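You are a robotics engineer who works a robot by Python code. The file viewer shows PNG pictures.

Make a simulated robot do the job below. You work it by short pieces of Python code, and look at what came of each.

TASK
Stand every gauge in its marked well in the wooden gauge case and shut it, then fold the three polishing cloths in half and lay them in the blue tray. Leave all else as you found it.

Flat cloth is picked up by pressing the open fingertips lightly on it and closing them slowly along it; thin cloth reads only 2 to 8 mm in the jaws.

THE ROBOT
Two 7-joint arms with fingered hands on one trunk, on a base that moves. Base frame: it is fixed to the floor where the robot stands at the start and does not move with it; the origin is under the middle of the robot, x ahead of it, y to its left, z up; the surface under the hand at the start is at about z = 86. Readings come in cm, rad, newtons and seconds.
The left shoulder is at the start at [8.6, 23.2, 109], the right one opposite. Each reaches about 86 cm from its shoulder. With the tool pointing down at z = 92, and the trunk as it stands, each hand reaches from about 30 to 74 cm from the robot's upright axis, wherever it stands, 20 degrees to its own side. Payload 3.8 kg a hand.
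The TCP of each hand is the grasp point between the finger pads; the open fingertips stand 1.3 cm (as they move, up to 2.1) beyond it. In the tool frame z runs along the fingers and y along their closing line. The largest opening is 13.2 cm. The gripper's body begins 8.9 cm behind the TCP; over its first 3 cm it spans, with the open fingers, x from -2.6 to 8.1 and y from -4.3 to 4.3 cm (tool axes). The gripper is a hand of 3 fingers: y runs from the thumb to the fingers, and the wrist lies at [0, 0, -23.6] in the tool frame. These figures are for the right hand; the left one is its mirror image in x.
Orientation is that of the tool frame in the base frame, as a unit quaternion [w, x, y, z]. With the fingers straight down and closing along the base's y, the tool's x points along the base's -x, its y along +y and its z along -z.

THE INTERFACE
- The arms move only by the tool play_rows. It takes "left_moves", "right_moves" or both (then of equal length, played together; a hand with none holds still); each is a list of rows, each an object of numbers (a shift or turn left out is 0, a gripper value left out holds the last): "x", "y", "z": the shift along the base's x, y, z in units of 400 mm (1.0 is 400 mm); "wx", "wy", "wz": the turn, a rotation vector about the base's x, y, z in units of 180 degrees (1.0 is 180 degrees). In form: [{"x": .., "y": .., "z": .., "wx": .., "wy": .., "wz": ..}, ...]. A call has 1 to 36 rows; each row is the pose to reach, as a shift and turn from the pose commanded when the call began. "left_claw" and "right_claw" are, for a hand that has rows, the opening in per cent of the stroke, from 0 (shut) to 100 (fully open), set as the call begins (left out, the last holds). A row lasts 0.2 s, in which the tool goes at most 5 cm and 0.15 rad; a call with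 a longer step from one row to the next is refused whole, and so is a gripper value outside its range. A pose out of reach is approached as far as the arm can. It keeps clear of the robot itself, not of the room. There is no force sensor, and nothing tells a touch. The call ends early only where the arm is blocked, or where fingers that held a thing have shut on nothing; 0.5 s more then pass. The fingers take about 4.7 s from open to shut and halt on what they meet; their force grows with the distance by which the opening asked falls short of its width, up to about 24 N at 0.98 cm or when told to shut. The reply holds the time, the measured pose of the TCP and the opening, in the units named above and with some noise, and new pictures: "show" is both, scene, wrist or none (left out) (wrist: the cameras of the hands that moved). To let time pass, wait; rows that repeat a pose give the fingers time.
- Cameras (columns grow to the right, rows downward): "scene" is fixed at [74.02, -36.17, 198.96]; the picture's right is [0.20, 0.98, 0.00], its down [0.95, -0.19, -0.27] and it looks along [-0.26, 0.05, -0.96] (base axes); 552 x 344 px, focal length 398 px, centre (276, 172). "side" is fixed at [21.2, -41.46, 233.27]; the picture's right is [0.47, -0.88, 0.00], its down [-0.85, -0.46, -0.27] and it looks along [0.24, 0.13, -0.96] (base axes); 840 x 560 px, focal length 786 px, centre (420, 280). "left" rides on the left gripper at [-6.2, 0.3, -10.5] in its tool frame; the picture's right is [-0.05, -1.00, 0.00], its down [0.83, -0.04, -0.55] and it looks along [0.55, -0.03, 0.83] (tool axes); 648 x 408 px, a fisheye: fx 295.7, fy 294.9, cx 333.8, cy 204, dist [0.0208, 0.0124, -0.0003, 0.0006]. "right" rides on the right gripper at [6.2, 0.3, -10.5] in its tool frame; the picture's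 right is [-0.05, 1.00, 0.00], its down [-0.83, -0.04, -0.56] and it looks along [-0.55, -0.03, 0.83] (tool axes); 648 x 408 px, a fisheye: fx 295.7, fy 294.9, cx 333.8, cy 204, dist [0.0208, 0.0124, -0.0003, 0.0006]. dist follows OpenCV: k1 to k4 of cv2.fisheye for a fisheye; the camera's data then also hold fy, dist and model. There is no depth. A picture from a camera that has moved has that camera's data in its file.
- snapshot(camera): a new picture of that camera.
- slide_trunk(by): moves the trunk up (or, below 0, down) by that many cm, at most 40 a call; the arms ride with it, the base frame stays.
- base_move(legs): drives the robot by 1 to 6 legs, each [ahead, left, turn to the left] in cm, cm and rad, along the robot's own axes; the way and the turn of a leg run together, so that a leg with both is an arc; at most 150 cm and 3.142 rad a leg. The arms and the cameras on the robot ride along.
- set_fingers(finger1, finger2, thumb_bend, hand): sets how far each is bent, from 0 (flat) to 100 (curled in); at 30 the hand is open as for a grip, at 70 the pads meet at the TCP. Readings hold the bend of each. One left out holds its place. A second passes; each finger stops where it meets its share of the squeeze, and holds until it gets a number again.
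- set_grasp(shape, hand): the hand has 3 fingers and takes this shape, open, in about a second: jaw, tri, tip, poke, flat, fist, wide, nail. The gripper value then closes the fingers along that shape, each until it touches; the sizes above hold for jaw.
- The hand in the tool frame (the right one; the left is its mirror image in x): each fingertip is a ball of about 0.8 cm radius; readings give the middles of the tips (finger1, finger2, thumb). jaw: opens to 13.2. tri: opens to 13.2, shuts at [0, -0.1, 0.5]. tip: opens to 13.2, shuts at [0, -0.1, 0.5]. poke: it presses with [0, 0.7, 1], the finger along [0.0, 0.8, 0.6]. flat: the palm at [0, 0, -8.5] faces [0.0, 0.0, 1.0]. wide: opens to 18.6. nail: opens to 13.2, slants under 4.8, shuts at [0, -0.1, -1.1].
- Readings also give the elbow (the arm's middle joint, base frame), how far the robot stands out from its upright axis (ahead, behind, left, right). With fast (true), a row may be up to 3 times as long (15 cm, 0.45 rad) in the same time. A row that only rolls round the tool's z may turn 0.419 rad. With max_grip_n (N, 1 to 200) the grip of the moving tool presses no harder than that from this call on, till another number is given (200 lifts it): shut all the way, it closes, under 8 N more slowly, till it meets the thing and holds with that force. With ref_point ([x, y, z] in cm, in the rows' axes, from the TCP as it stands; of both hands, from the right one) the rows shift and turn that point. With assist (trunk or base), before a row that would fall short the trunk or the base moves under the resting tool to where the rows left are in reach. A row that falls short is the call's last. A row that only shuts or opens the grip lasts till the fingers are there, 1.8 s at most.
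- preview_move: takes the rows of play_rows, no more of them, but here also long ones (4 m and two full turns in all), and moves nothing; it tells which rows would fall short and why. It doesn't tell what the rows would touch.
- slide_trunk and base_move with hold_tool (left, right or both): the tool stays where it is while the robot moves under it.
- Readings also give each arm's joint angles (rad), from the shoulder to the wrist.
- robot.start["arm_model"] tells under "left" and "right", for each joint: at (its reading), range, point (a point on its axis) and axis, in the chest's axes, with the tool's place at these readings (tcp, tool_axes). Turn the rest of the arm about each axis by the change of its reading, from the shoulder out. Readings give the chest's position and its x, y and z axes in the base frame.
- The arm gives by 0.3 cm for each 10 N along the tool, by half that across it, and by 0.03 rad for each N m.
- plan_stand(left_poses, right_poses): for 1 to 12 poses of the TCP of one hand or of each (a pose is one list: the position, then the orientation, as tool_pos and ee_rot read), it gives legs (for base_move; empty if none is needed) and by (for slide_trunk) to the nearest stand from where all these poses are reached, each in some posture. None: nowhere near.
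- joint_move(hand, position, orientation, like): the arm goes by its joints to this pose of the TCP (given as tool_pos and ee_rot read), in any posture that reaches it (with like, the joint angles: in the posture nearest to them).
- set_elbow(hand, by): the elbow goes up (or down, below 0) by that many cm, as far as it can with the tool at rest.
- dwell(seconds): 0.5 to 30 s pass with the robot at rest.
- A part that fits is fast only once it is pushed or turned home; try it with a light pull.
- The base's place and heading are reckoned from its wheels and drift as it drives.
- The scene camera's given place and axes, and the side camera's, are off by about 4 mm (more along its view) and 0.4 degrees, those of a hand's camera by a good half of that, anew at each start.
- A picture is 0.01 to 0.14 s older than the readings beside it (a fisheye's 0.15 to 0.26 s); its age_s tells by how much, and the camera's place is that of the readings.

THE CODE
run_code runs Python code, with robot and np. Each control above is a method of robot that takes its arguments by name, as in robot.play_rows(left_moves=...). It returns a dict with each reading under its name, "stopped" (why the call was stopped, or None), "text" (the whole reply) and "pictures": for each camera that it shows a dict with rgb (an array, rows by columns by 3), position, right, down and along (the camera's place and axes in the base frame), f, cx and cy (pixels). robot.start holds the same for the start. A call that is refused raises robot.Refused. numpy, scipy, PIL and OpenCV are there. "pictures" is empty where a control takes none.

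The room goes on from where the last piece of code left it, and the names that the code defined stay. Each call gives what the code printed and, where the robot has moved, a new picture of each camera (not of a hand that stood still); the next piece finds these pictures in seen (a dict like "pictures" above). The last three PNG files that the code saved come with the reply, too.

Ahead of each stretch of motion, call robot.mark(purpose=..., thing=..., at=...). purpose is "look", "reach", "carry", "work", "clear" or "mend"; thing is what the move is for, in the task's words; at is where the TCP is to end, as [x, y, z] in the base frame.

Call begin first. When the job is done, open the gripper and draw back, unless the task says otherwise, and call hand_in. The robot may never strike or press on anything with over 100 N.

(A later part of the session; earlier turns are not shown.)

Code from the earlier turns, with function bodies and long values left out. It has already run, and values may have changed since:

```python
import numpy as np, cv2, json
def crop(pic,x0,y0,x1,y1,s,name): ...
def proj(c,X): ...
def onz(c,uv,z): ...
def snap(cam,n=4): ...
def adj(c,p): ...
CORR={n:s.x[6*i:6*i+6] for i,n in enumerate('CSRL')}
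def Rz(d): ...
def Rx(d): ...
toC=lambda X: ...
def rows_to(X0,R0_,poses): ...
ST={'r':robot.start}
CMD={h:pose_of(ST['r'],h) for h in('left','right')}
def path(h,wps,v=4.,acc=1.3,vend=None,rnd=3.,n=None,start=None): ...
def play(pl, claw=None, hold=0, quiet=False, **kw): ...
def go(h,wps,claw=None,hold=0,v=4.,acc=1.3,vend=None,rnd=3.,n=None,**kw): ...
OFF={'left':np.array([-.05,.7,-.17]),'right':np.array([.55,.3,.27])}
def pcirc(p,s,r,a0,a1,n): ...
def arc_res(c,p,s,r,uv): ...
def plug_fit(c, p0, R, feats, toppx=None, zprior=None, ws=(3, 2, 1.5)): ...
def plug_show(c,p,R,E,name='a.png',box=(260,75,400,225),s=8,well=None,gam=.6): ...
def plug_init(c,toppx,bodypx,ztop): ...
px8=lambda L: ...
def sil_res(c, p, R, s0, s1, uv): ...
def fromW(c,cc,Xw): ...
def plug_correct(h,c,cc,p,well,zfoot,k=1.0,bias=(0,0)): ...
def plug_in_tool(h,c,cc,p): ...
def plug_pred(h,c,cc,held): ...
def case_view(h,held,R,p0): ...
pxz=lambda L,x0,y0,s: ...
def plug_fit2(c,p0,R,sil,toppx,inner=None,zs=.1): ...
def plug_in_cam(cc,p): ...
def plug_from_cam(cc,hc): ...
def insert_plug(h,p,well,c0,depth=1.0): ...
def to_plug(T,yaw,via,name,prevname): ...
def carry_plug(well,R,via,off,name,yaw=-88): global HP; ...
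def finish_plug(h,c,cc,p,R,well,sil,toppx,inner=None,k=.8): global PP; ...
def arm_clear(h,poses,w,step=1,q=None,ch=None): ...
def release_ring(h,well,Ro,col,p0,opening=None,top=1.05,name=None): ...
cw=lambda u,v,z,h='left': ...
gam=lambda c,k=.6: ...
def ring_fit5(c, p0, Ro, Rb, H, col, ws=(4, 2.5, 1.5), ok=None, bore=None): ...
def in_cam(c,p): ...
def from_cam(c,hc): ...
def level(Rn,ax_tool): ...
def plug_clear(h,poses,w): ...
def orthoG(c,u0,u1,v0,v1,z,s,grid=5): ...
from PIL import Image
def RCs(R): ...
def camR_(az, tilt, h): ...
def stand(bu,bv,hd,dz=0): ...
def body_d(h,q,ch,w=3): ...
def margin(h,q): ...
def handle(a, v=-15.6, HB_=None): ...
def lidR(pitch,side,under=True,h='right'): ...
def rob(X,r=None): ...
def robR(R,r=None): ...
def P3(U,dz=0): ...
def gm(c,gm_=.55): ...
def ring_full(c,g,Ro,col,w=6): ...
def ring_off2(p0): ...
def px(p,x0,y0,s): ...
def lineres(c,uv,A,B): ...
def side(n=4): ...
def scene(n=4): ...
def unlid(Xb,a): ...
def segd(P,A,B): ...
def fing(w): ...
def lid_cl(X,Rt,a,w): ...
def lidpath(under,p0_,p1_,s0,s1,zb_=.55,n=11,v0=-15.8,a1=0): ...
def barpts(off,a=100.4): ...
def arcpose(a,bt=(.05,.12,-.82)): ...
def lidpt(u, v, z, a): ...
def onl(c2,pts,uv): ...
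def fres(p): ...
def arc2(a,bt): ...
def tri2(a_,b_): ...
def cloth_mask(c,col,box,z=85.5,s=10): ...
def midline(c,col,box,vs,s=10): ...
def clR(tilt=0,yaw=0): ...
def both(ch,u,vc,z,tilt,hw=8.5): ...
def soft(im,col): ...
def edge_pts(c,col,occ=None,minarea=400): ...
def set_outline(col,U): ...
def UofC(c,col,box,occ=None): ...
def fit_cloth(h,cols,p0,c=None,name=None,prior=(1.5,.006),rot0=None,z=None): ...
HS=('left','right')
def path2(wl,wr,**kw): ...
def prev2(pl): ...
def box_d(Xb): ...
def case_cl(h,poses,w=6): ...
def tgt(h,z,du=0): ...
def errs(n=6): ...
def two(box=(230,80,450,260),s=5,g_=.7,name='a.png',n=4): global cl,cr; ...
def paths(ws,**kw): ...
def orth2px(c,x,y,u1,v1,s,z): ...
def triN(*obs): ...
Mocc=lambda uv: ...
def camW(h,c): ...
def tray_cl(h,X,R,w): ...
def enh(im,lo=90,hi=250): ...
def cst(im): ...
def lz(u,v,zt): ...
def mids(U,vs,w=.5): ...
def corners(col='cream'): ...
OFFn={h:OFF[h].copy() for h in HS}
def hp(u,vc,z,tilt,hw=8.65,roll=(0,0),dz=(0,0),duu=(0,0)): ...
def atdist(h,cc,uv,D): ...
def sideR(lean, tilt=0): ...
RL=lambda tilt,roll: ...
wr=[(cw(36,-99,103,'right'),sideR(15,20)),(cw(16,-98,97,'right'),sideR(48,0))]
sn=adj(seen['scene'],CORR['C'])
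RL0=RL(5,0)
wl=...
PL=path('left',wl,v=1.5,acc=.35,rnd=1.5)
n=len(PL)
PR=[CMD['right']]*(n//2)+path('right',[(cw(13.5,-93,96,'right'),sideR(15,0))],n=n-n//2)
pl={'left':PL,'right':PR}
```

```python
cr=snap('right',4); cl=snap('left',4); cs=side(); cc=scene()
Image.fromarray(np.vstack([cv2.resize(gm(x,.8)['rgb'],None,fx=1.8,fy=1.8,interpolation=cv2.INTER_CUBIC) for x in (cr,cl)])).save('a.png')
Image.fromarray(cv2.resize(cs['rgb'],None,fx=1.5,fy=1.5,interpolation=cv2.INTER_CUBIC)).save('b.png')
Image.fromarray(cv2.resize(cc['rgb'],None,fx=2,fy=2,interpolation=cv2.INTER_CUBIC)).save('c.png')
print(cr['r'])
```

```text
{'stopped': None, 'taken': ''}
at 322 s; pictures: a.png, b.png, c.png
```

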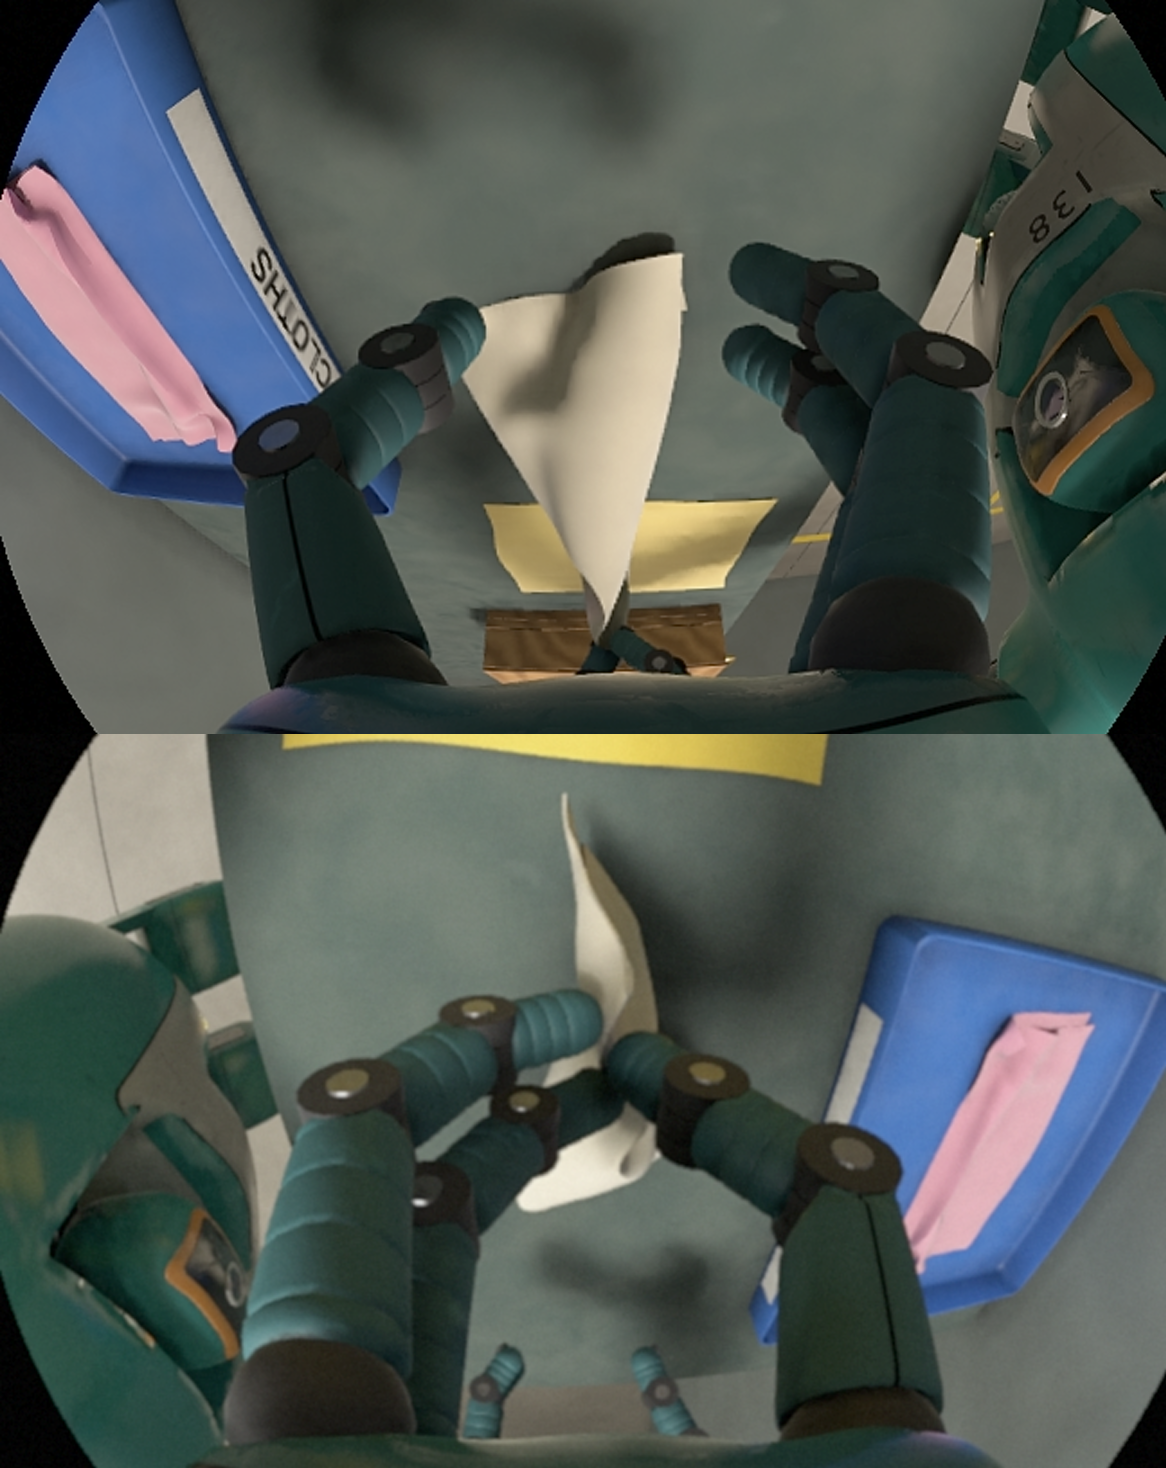

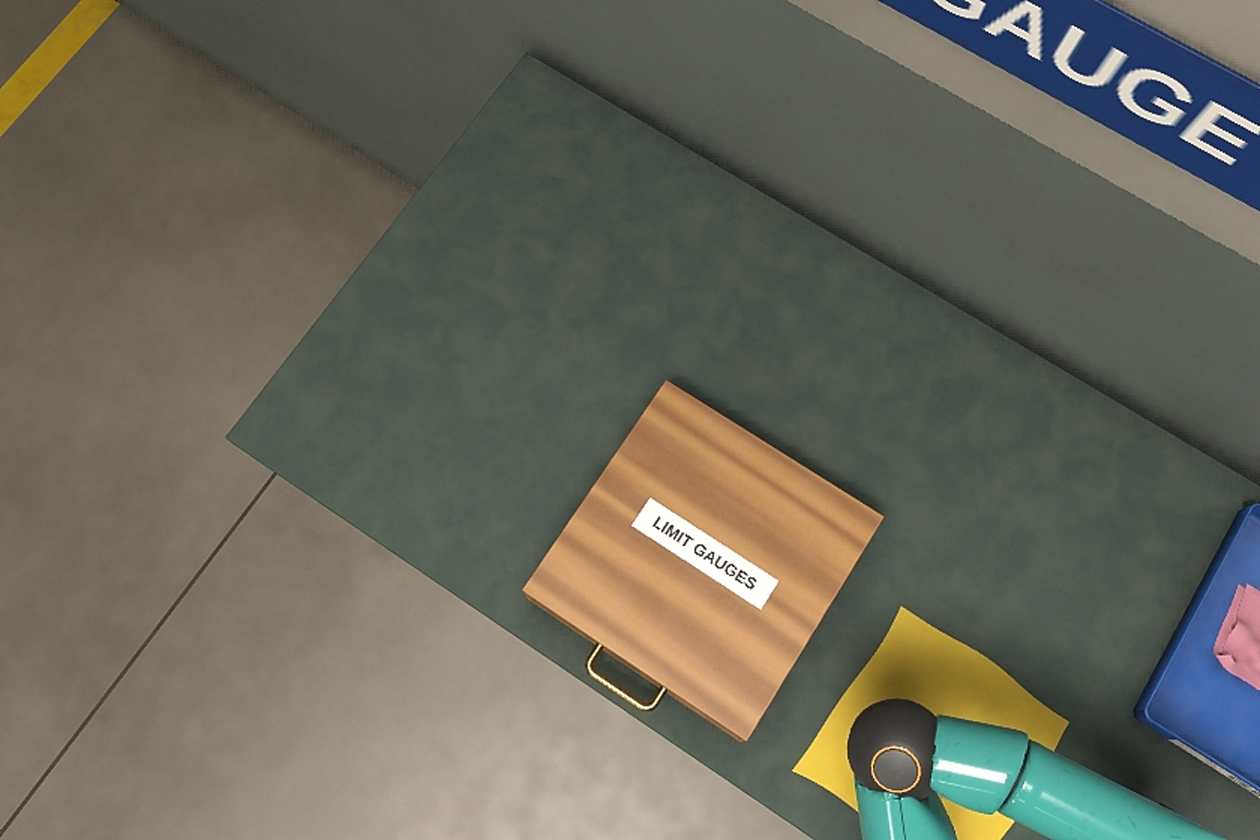

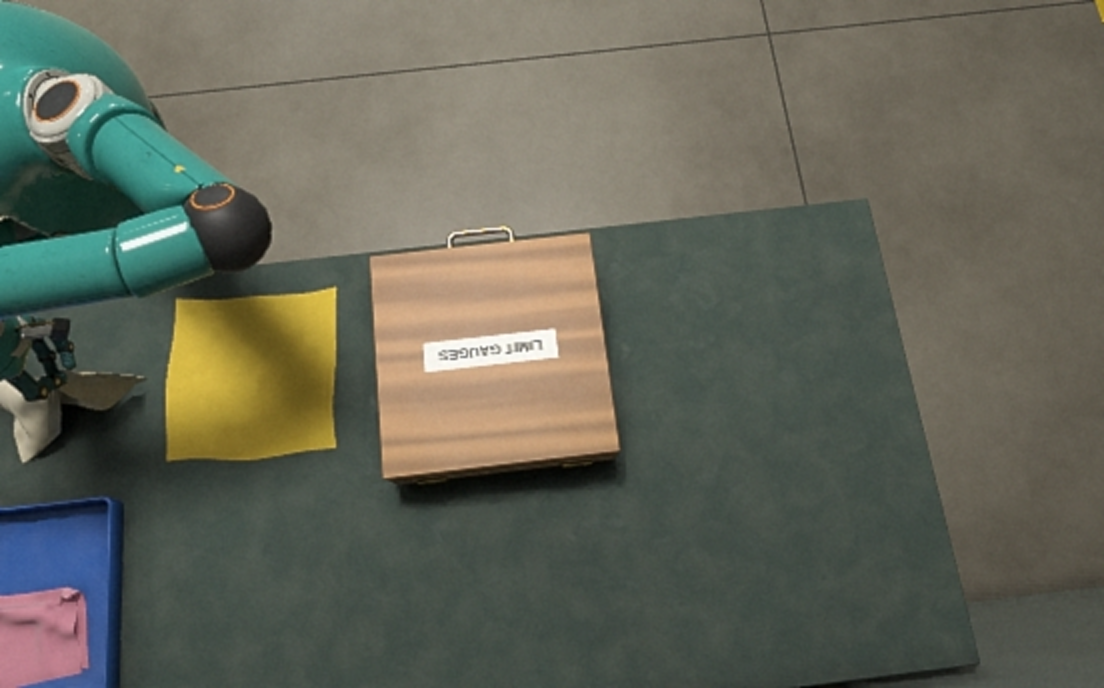

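```python
crop(gm(cr,.9),240,110,410,280,7,'a.png'); crop(gm(cl,.8),270,150,400,290,8,'b.png'); crop(gm(cc,.8),0,160,90,250,10,'c.png')
WR=camW('right',cr); WL=camW('left',cl)
print('camR',toC(WR['position']),'camL',toC(WL['position']))
for uv in [(268,170),(290,165),(318,161),(335,148),(350,145),(379,141),(381,172),(256,205)]:
    print(uv,[toC(onz(WR,uv,z)).round(1) for z in (85.5,86.5,87.5)])
for uv in [(287,258),(293,266),(320,263),(350,250),(365,235)]:
    print('L',uv,[toC(onz(WL,uv,z)).round(1) for z in (85.5,86.5,87.5)])
print('scene',toC(onz(cc,(12,231),85.5)),toC(onz(cc,(72,189),88)))
```

```text
camR [  13.26 -101.71  104.58] camL [ 11.69 -64.63 109.85]
(268, 170) [array([ 19.5, -84.7,  85.5]), array([ 19.2, -85.6,  86.5]), array([ 18.8, -86.5,  87.5])]
(290, 165) [array([ 17.5, -85.1,  85.5]), array([ 17.2, -86. ,  86.5]), array([ 17. , -86.8,  87.5])]
(318, 161) [array([ 15. , -85.4,  85.5]), array([ 14.9, -86.2,  86.5]), array([ 14.8, -87.1,  87.5])]
(335, 148) [array([ 13.5, -86.7,  85.5]), array([ 13.5, -87.5,  86.5]), array([ 13.5, -88.3,  87.5])]
(350, 145) [array([ 12.3, -86.9,  85.5]), array([ 12.3, -87.7,  86.5]), array([ 12.4, -88.5,  87.5])]
(379, 141) [array([  9.9, -87.3,  85.5]), array([ 10.1, -88. ,  86.5]), array([ 10.3, -88.8,  87.5])]
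(381, 172) [array([  9.5, -83.8,  85.5]), array([  9.7, -84.7,  86.5]), array([  9.9, -85.7,  87.5])]
(256, 205) [array([ 21.7, -80.1,  85.5]), array([ 21.3, -81.2,  86.5]), array([ 20.8, -82.3,  87.5])]
L (287, 258) [array([ 10.1, -88.8,  85.5]), array([ 10.1, -87.8,  86.5]), array([ 10.2, -86.8,  87.5])]
L (293, 266) [array([ 10.7, -90.1,  85.5]), array([ 10.8, -89.1,  86.5]), array([ 10.8, -88. ,  87.5])]
L (320, 263) [array([ 13.9, -89.7,  85.5]), array([ 13.8, -88.7,  86.5]), array([ 13.7, -87.6,  87.5])]
L (350, 250) [array([ 17.3, -87.7,  85.5]), array([ 17.1, -86.7,  86.5]), array([ 16.8, -85.8,  87.5])]
L (365, 235) [array([ 18.8, -85.5,  85.5]), array([ 18.5, -84.6,  86.5]), array([ 18.2, -83.7,  87.5])]
scene [ 21.96 -83.25  85.5 ] [ 12.33 -65.35  88.  ]
at 322 s; pictures: a.png, b.png, c.png
```

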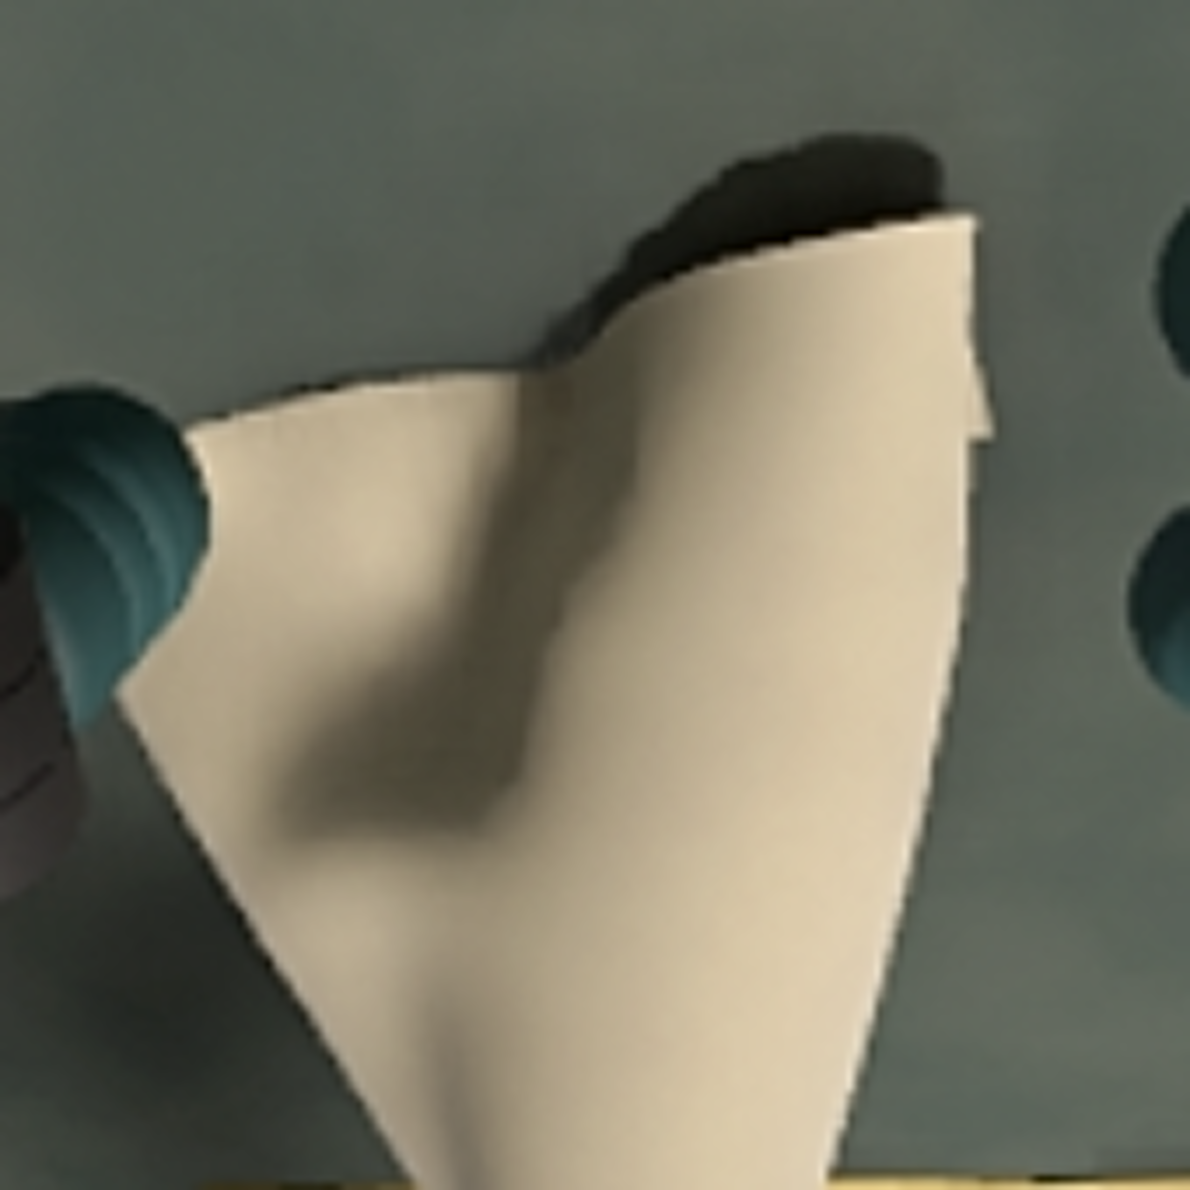

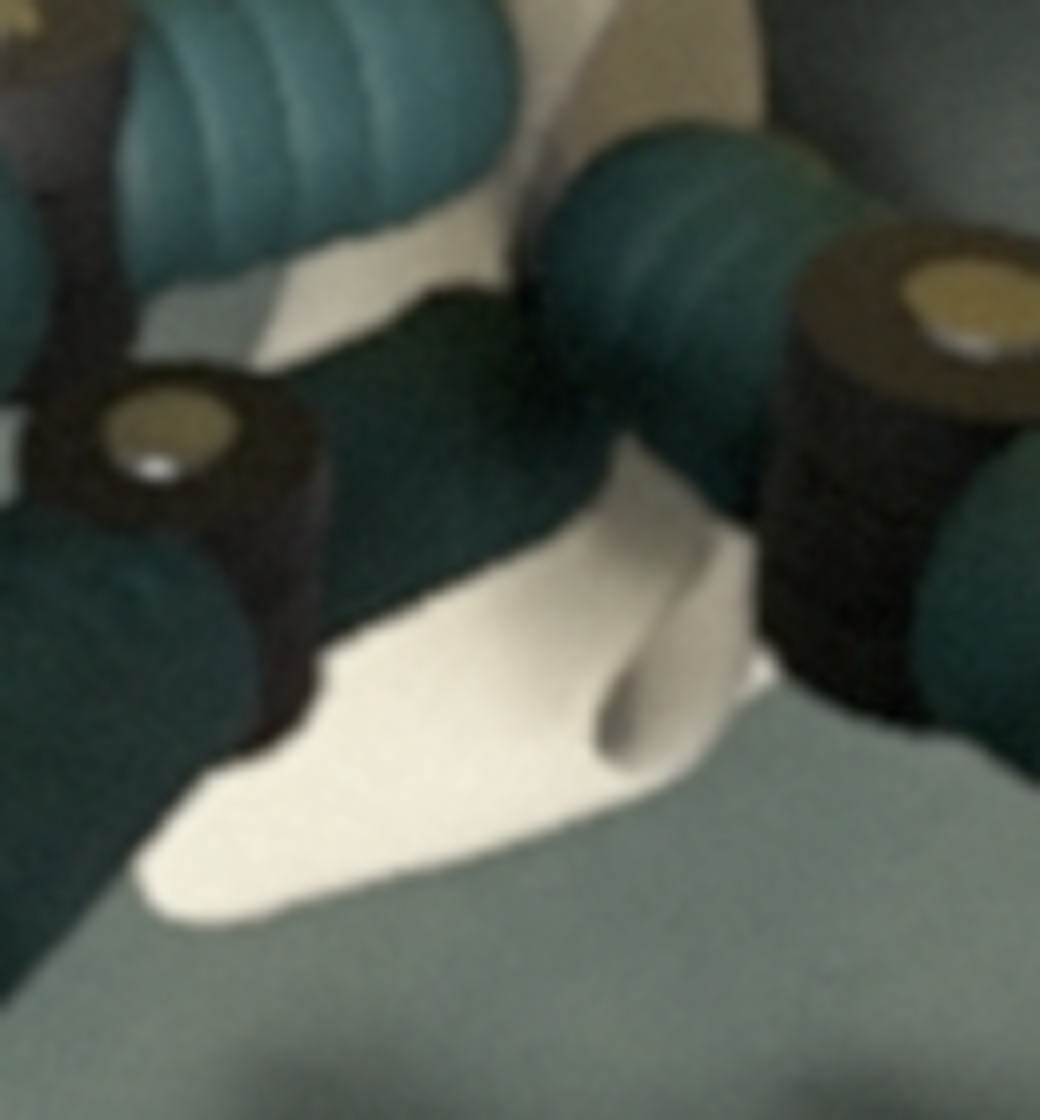

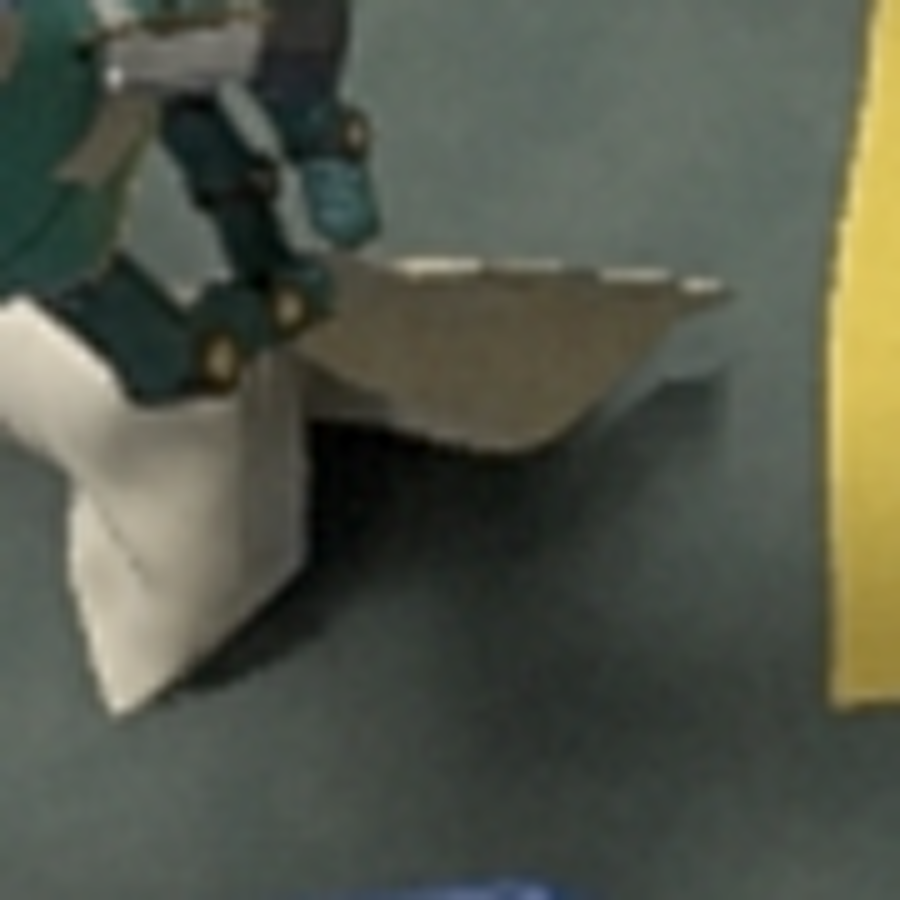

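```python
cr0=cr; WR0=WR
T1=cw(12.2,-92.5,89.5,'right'); R1=sideR(38)
pl={'right':path('right',[(T1,R1)],v=3,acc=1.2)}
print(robot.preview_move(right_moves=rows_to(*CMD['right'],pl['right']))['text'][:300])
```

```text
every row is in reach
right fingertips at the last pose, as now bent (base frame): [[29.5, -115.9, 88.3], [29.7, -114.0, 89.7], [37.2, -115.7, 89.2]]
at 322 s; pictures: scene, side
```

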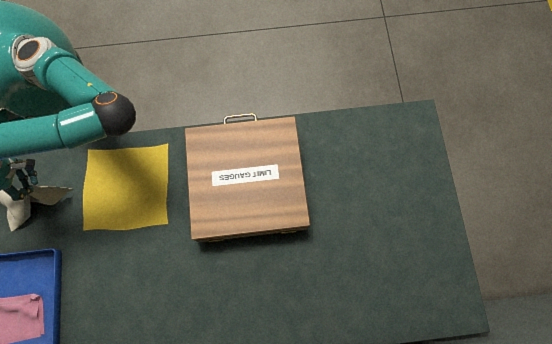

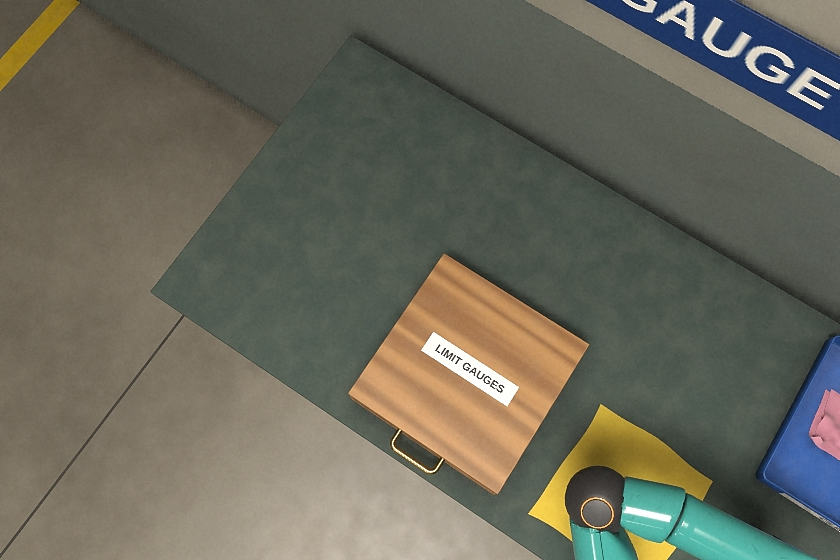

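```python
robot.mark(purpose='mend',thing='cream polishing cloth',at=[float(x) for x in T1])
r=play(pl,claw={'right':5.0})
cr=snap('right',4); cl=snap('left',4); WR=camW('right',cr); WL=camW('left',cl)
crop(gm(cr,.8),220,110,430,300,6,'a.png'); print(toC(WR['position']), r['left_grip_width'])
```

```text
t=324.1 stop=None base=[-1.44, -107.03, -0.07] chest=[2.41, -107.21, 107.33]
 right pos [33.36, -115.65, 89.5] w 4.90 q [1.83, 1.47, -1.32, 2.45, -1.38, 0.76, 1.35] elb [22.4, -158.11, 112.7]
  err [ 0.02 -0.04  0.02] [ 0.07 -0.13 -0.01] tips [[1.21, 3.27, 0.55], [-1.15, 3.28, 0.42], [0.02, -3.42, 0.43]]
[  12.   -103.92   93.98] 0.16
at 324 s; pictures: scene, right, side, a.png
```

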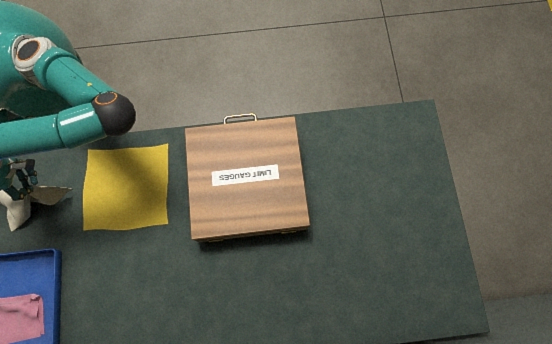

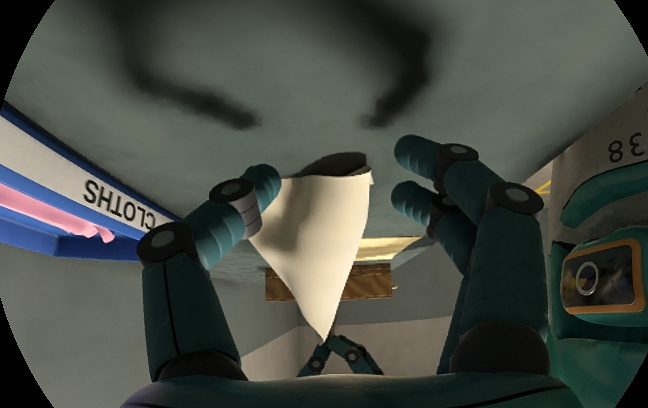

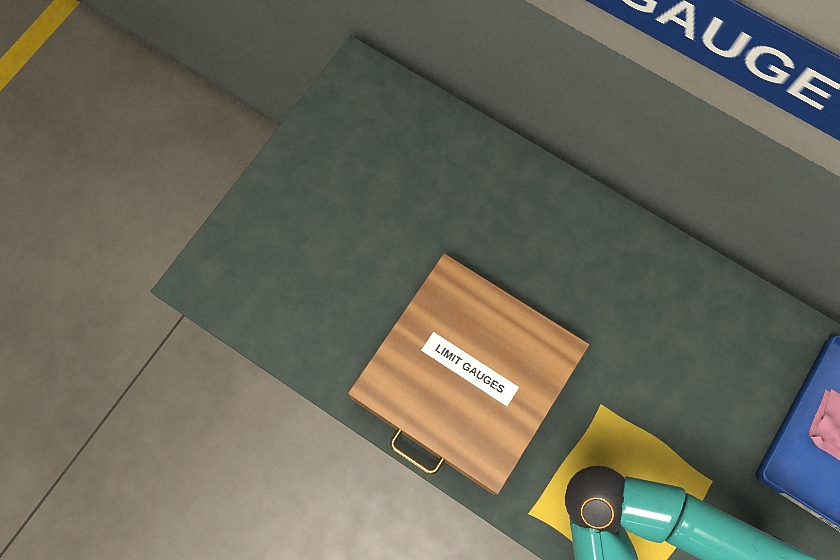

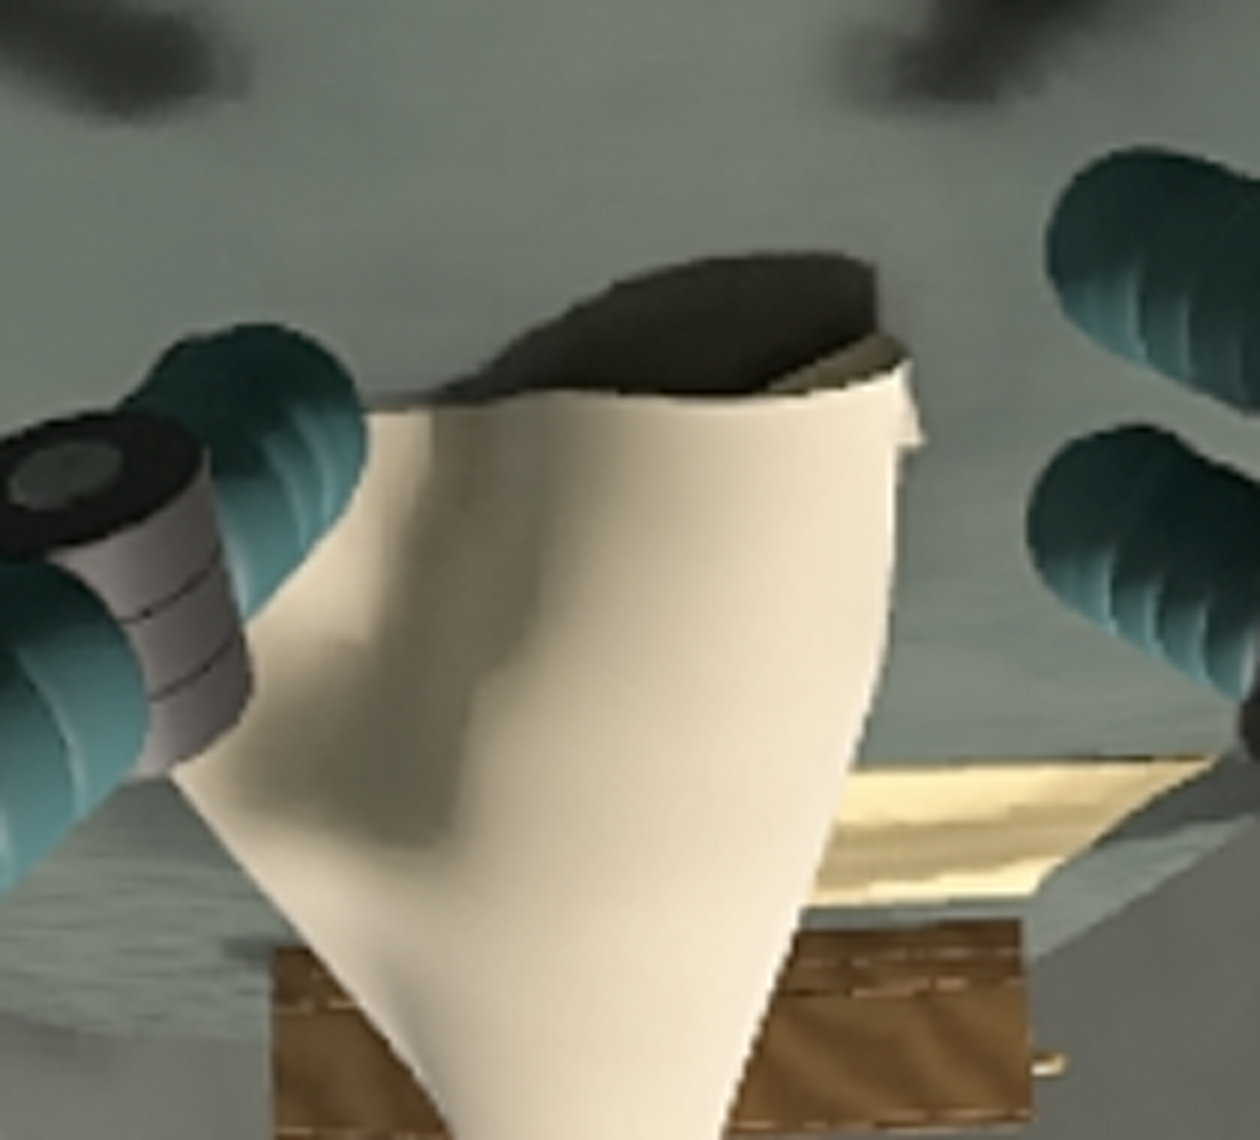

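```python
f6=lambda x,y:(220+(x+.5)/6-.5,110+(y+.5)/6-.5)
f7=lambda x,y:(240+(x+.5)/7-.5,110+(y+.5)/7-.5)
print('corner',triN((WR,f6(925,441)),(WR0,f7(992,437))))
print('ridge end',triN((WR,f6(905,362)),(WR0,f7(975,214))))
for p in [(878,333),(830,358),(770,390),(430,405),(370,410),(480,402),(877,268),(800,252),(700,262),(600,298),(500,365)]:
    print(p,[toC(onz(WR,f6(*p),z)).round(1) for z in (85.5,86.)])
# top edge: intersect rays with same u
e1=np.array([(370,410),(430,405),(490,399),(550,391),(620,395),(700,398),(780,395),(850,384),(905,362)])
e0=np.array([(190,428),(280,400),(370,382),(460,372),(540,368),(580,352),(620,312),(680,277),(760,252),(860,228),(940,215),(975,214)])
t=np.linspace(0,len(e0)-1,300); E0=np.stack([np.interp(t,np.arange(len(e0)),e0[:,k]) for k in (0,1)],1); E0=np.array([f7(*p) for p in E0])
from scipy.spatial import cKDTree
kd=cKDTree(E0)
for p in e1:
    zs=np.linspace(85,89,161); Xs=np.array([onz(WR,f6(*p),z) for z in zs]); d=kd.query(proj(WR0,Xs))[0]; i=d.argmin(); print(p,toC(Xs[i]).round(2),d[i].round(2))
cc=scene(8); crop(gm(cc,.8),0,170,80,245,12,'c.png')
```

```text
corner (array([  9.6, -84.6,  86.4]), array([-0.7, -0. ,  0.8,  0. ]))
ridge end (array([ 10.2, -88.6,  87.1]), array([-0.3, -0. ,  0.4, -0. ]))
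(878, 333) [array([ 10.1, -85.7,  85.5]), array([ 10.2, -86.8,  86. ])]
(830, 358) [array([ 10.7, -85.1,  85.5]), array([ 10.7, -86.2,  86. ])]
(770, 390) [array([ 11.3, -84.2,  85.5]), array([ 11.4, -85.4,  86. ])]
(430, 405) [array([ 15.5, -84.3,  85.5]), array([ 15.3, -85.4,  86. ])]
(370, 410) [array([ 16.2, -84.2,  85.5]), array([ 16. , -85.4,  86. ])]
(480, 402) [array([ 14.9, -84.3,  85.5]), array([ 14.7, -85.4,  86. ])]
(877, 268) [array([ 10.3, -87.4,  85.5]), array([ 10.4, -88.3,  86. ])]
(800, 252) [array([ 11.1, -87.8,  85.5]), array([ 11.1, -88.7,  86. ])]
(700, 262) [array([ 12.1, -87.7,  85.5]), array([ 12.1, -88.6,  86. ])]
(600, 298) [array([ 13.2, -86.9,  85.5]), array([ 13.1, -87.9,  86. ])]
(500, 365) [array([ 14.5, -85.3,  85.5]), array([ 14.3, -86.4,  86. ])]
[370 410] [ 15.88 -85.85  86.2 ] 0.11
[430 405] [ 15.2  -85.84  86.18] 0.05
[490 399] [ 14.45 -86.32  86.35] 0.1
[550 391] [ 13.7  -87.31  86.72] 0.14
[620 395] [ 12.94 -87.99  87.1 ] 0.07
[700 398] [ 12.15 -88.4   87.35] 0.16
[780 395] [ 11.41 -88.68  87.48] 0.23
[850 384] [ 10.75 -88.76  87.42] 0.23
[905 362] [ 10.2  -88.6   87.15] 0.59
at 324 s; pictures: c.png
```

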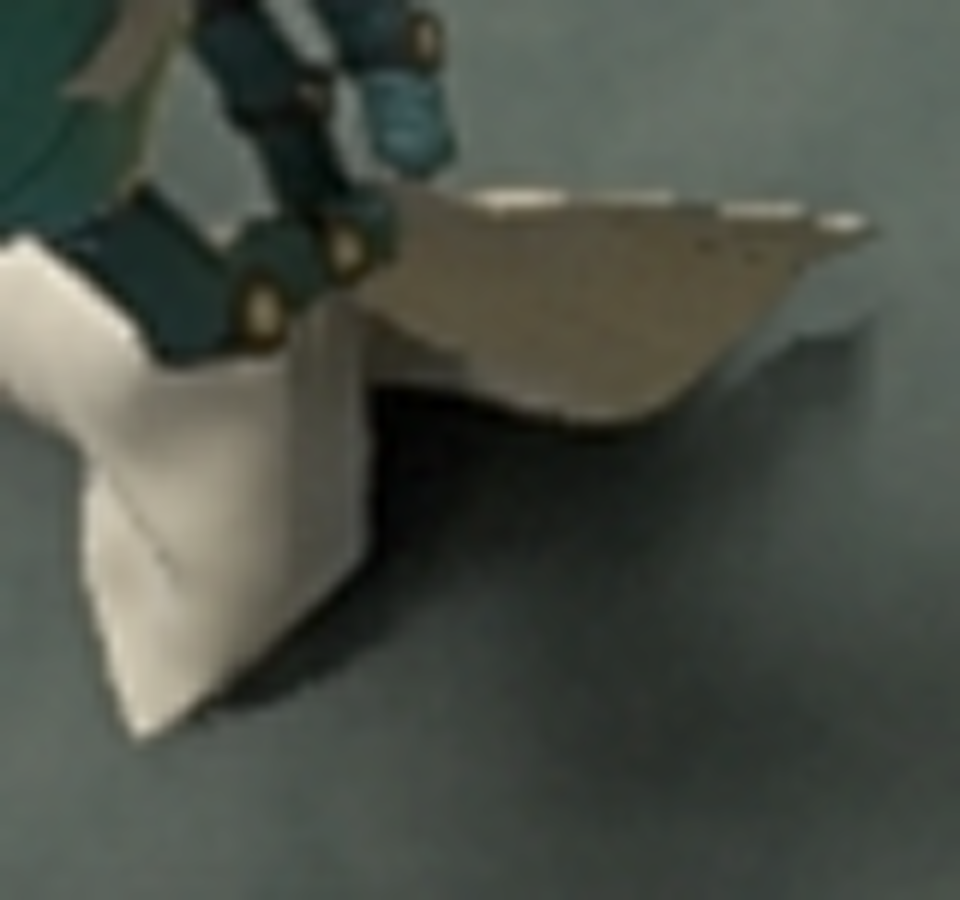

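```python
T2=cw(12.0,-86.05,88.2,'right'); R2=sideR(33)
robot.mark(purpose='mend',thing='cream polishing cloth',at=[float(x) for x in T2])
r=go('right',[(cw(12.05,-89,89.4,'right'),sideR(35)),(T2,R2)],v=2.2,acc=1.,vend=.5)
cr=snap('right',4); cl=snap('left',4); WR2=camW('right',cr)
crop(gm(cr,.8),200,60,450,300,5,'a.png'); crop(gm(cl,.8),250,200,420,370,6,'b.png'); print(r['left_grip_width'])
```

```text
t=325.6 stop=None base=[-1.44, -107.04, -0.07] chest=[2.39, -107.2, 107.42]
 right pos [33.67, -109.2, 88.24] w 4.90 q [1.95, 1.16, -1.38, 2.38, -1.59, 0.86, 1.7] elb [30.1, -151.49, 112.11]
  err [-0.01 -0.03  0.06] [-0.18  0.2  -0.1 ] tips [[1.21, 3.27, 0.55], [-1.15, 3.28, 0.42], [0.02, -3.42, 0.43]]
0.16
at 326 s; pictures: scene, right, side, a.png, b.png
```

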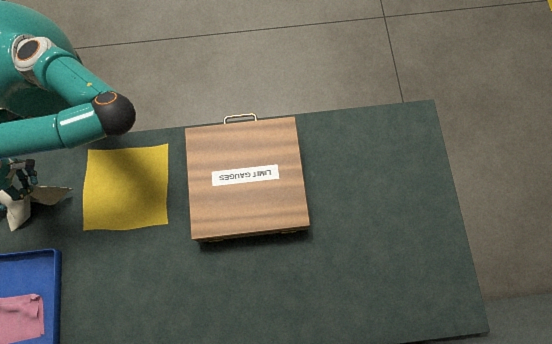

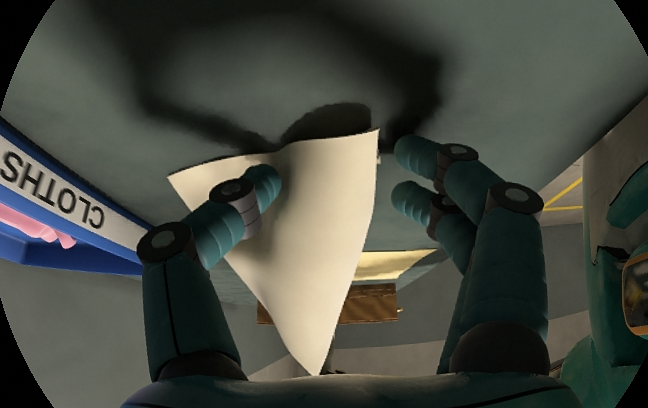

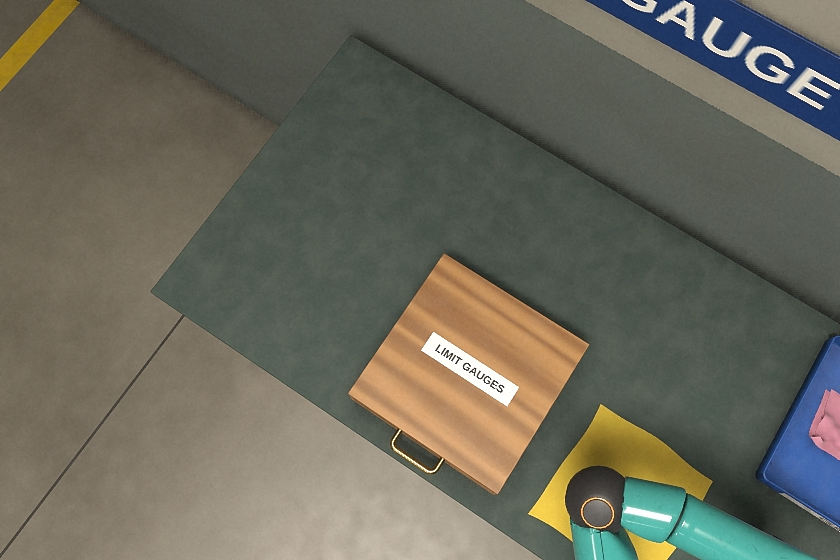

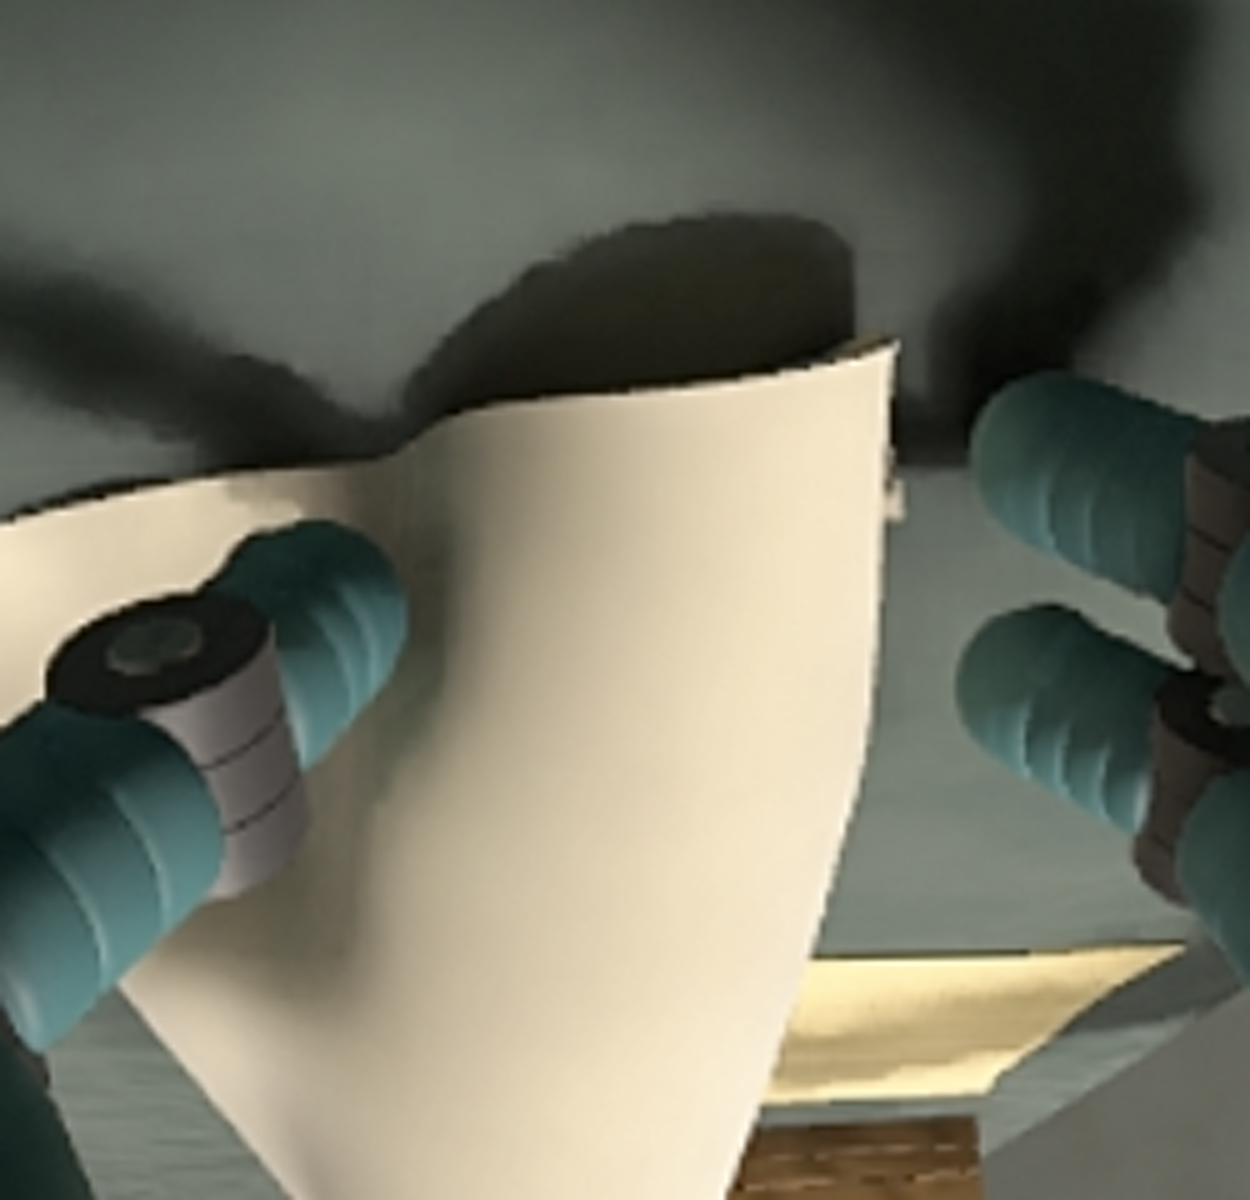

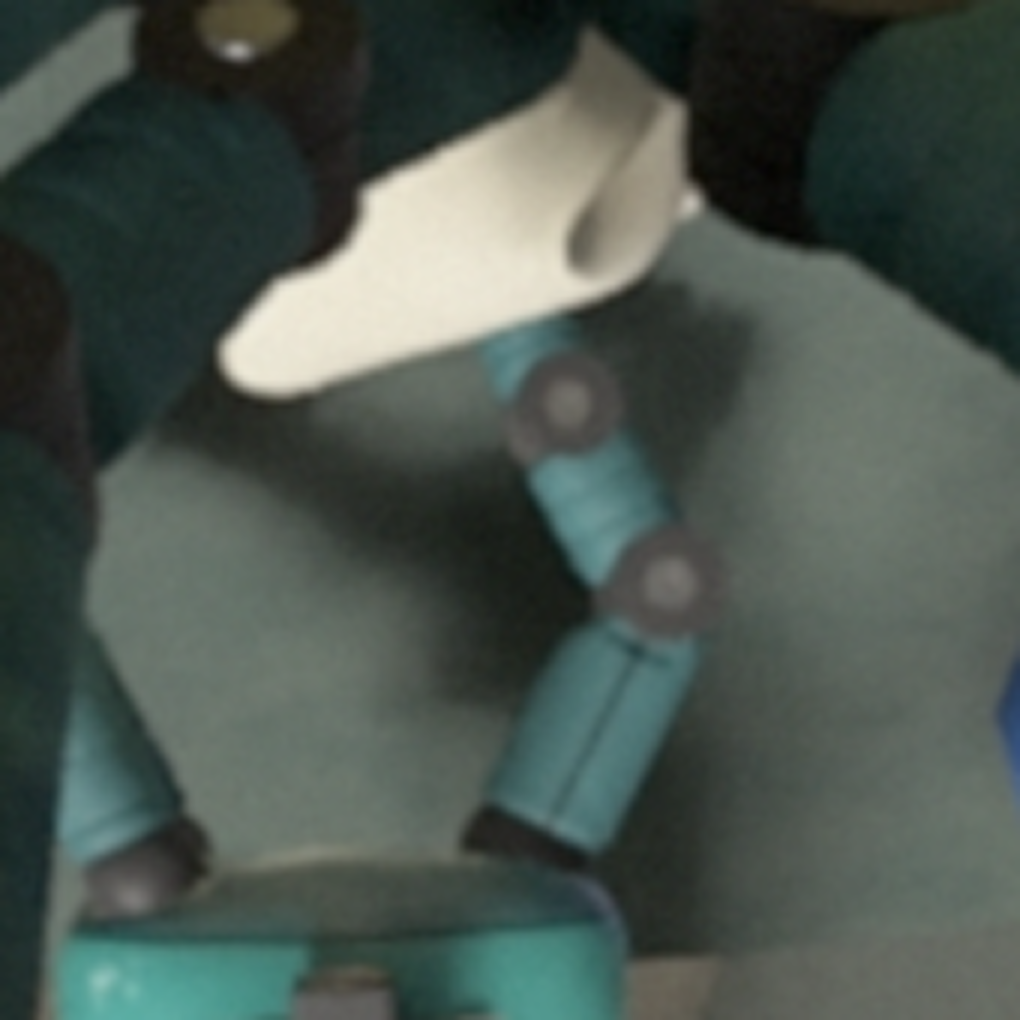

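```python
crop(gm(cr,.8),150,140,250,240,8,'c.png')
print('far corner',triN((WR2,(167,176.5)),(cc,(11.5,231.5))), toC(onz(WR2,(167,176.5),86.)))
print([toC(onz(WR2,p,86.15)).round(1) for p in [(200,164),(230,156.5),(265,153)]])
```

```text
far corner (array([ 22.1, -83.3,  85.6]), array([-0. , -0. ,  0. , -0.1])) [ 21.53 -84.03  86.  ]
[array([ 18.7, -85.2,  86.2]), array([ 16.9, -85.6,  86.2]), array([ 15.1, -85.7,  86.2])]
at 326 s; pictures: c.png
```

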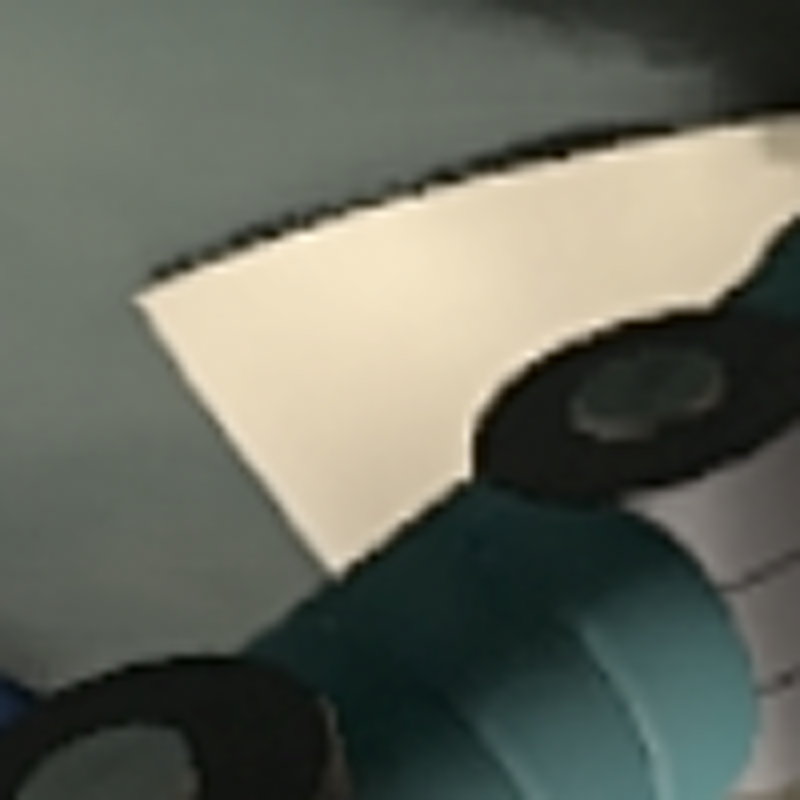

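```python
r=play({'right':[CMD['right']]},claw={'right':0},hold=1,max_grip_n=200)
print(r['left_grip_width'],r['right_grip_width'])
cr=snap('right',4); cl=snap('left',4)
crop(gm(cr,.8),200,60,450,300,5,'a.png'); crop(gm(cl,.8),250,200,420,370,6,'b.png')
```

```text
t=328.6 stop=None base=[-1.44, -107.04, -0.07] chest=[2.38, -107.21, 107.42]
 right pos [33.68, -109.22, 88.23] w 0.00 q [1.95, 1.16, -1.38, 2.38, -1.59, 0.86, 1.7] elb [30.09, -151.6, 112.12]
  err [-0.   -0.05  0.05] [-0.1   0.12 -0.12] tips [[1.24, 0.6, 0.7], [-1.29, 0.48, 0.67], [0.02, -0.54, 0.5]]
0.16 0.0
at 329 s; pictures: scene, right, side, a.png, b.png
```

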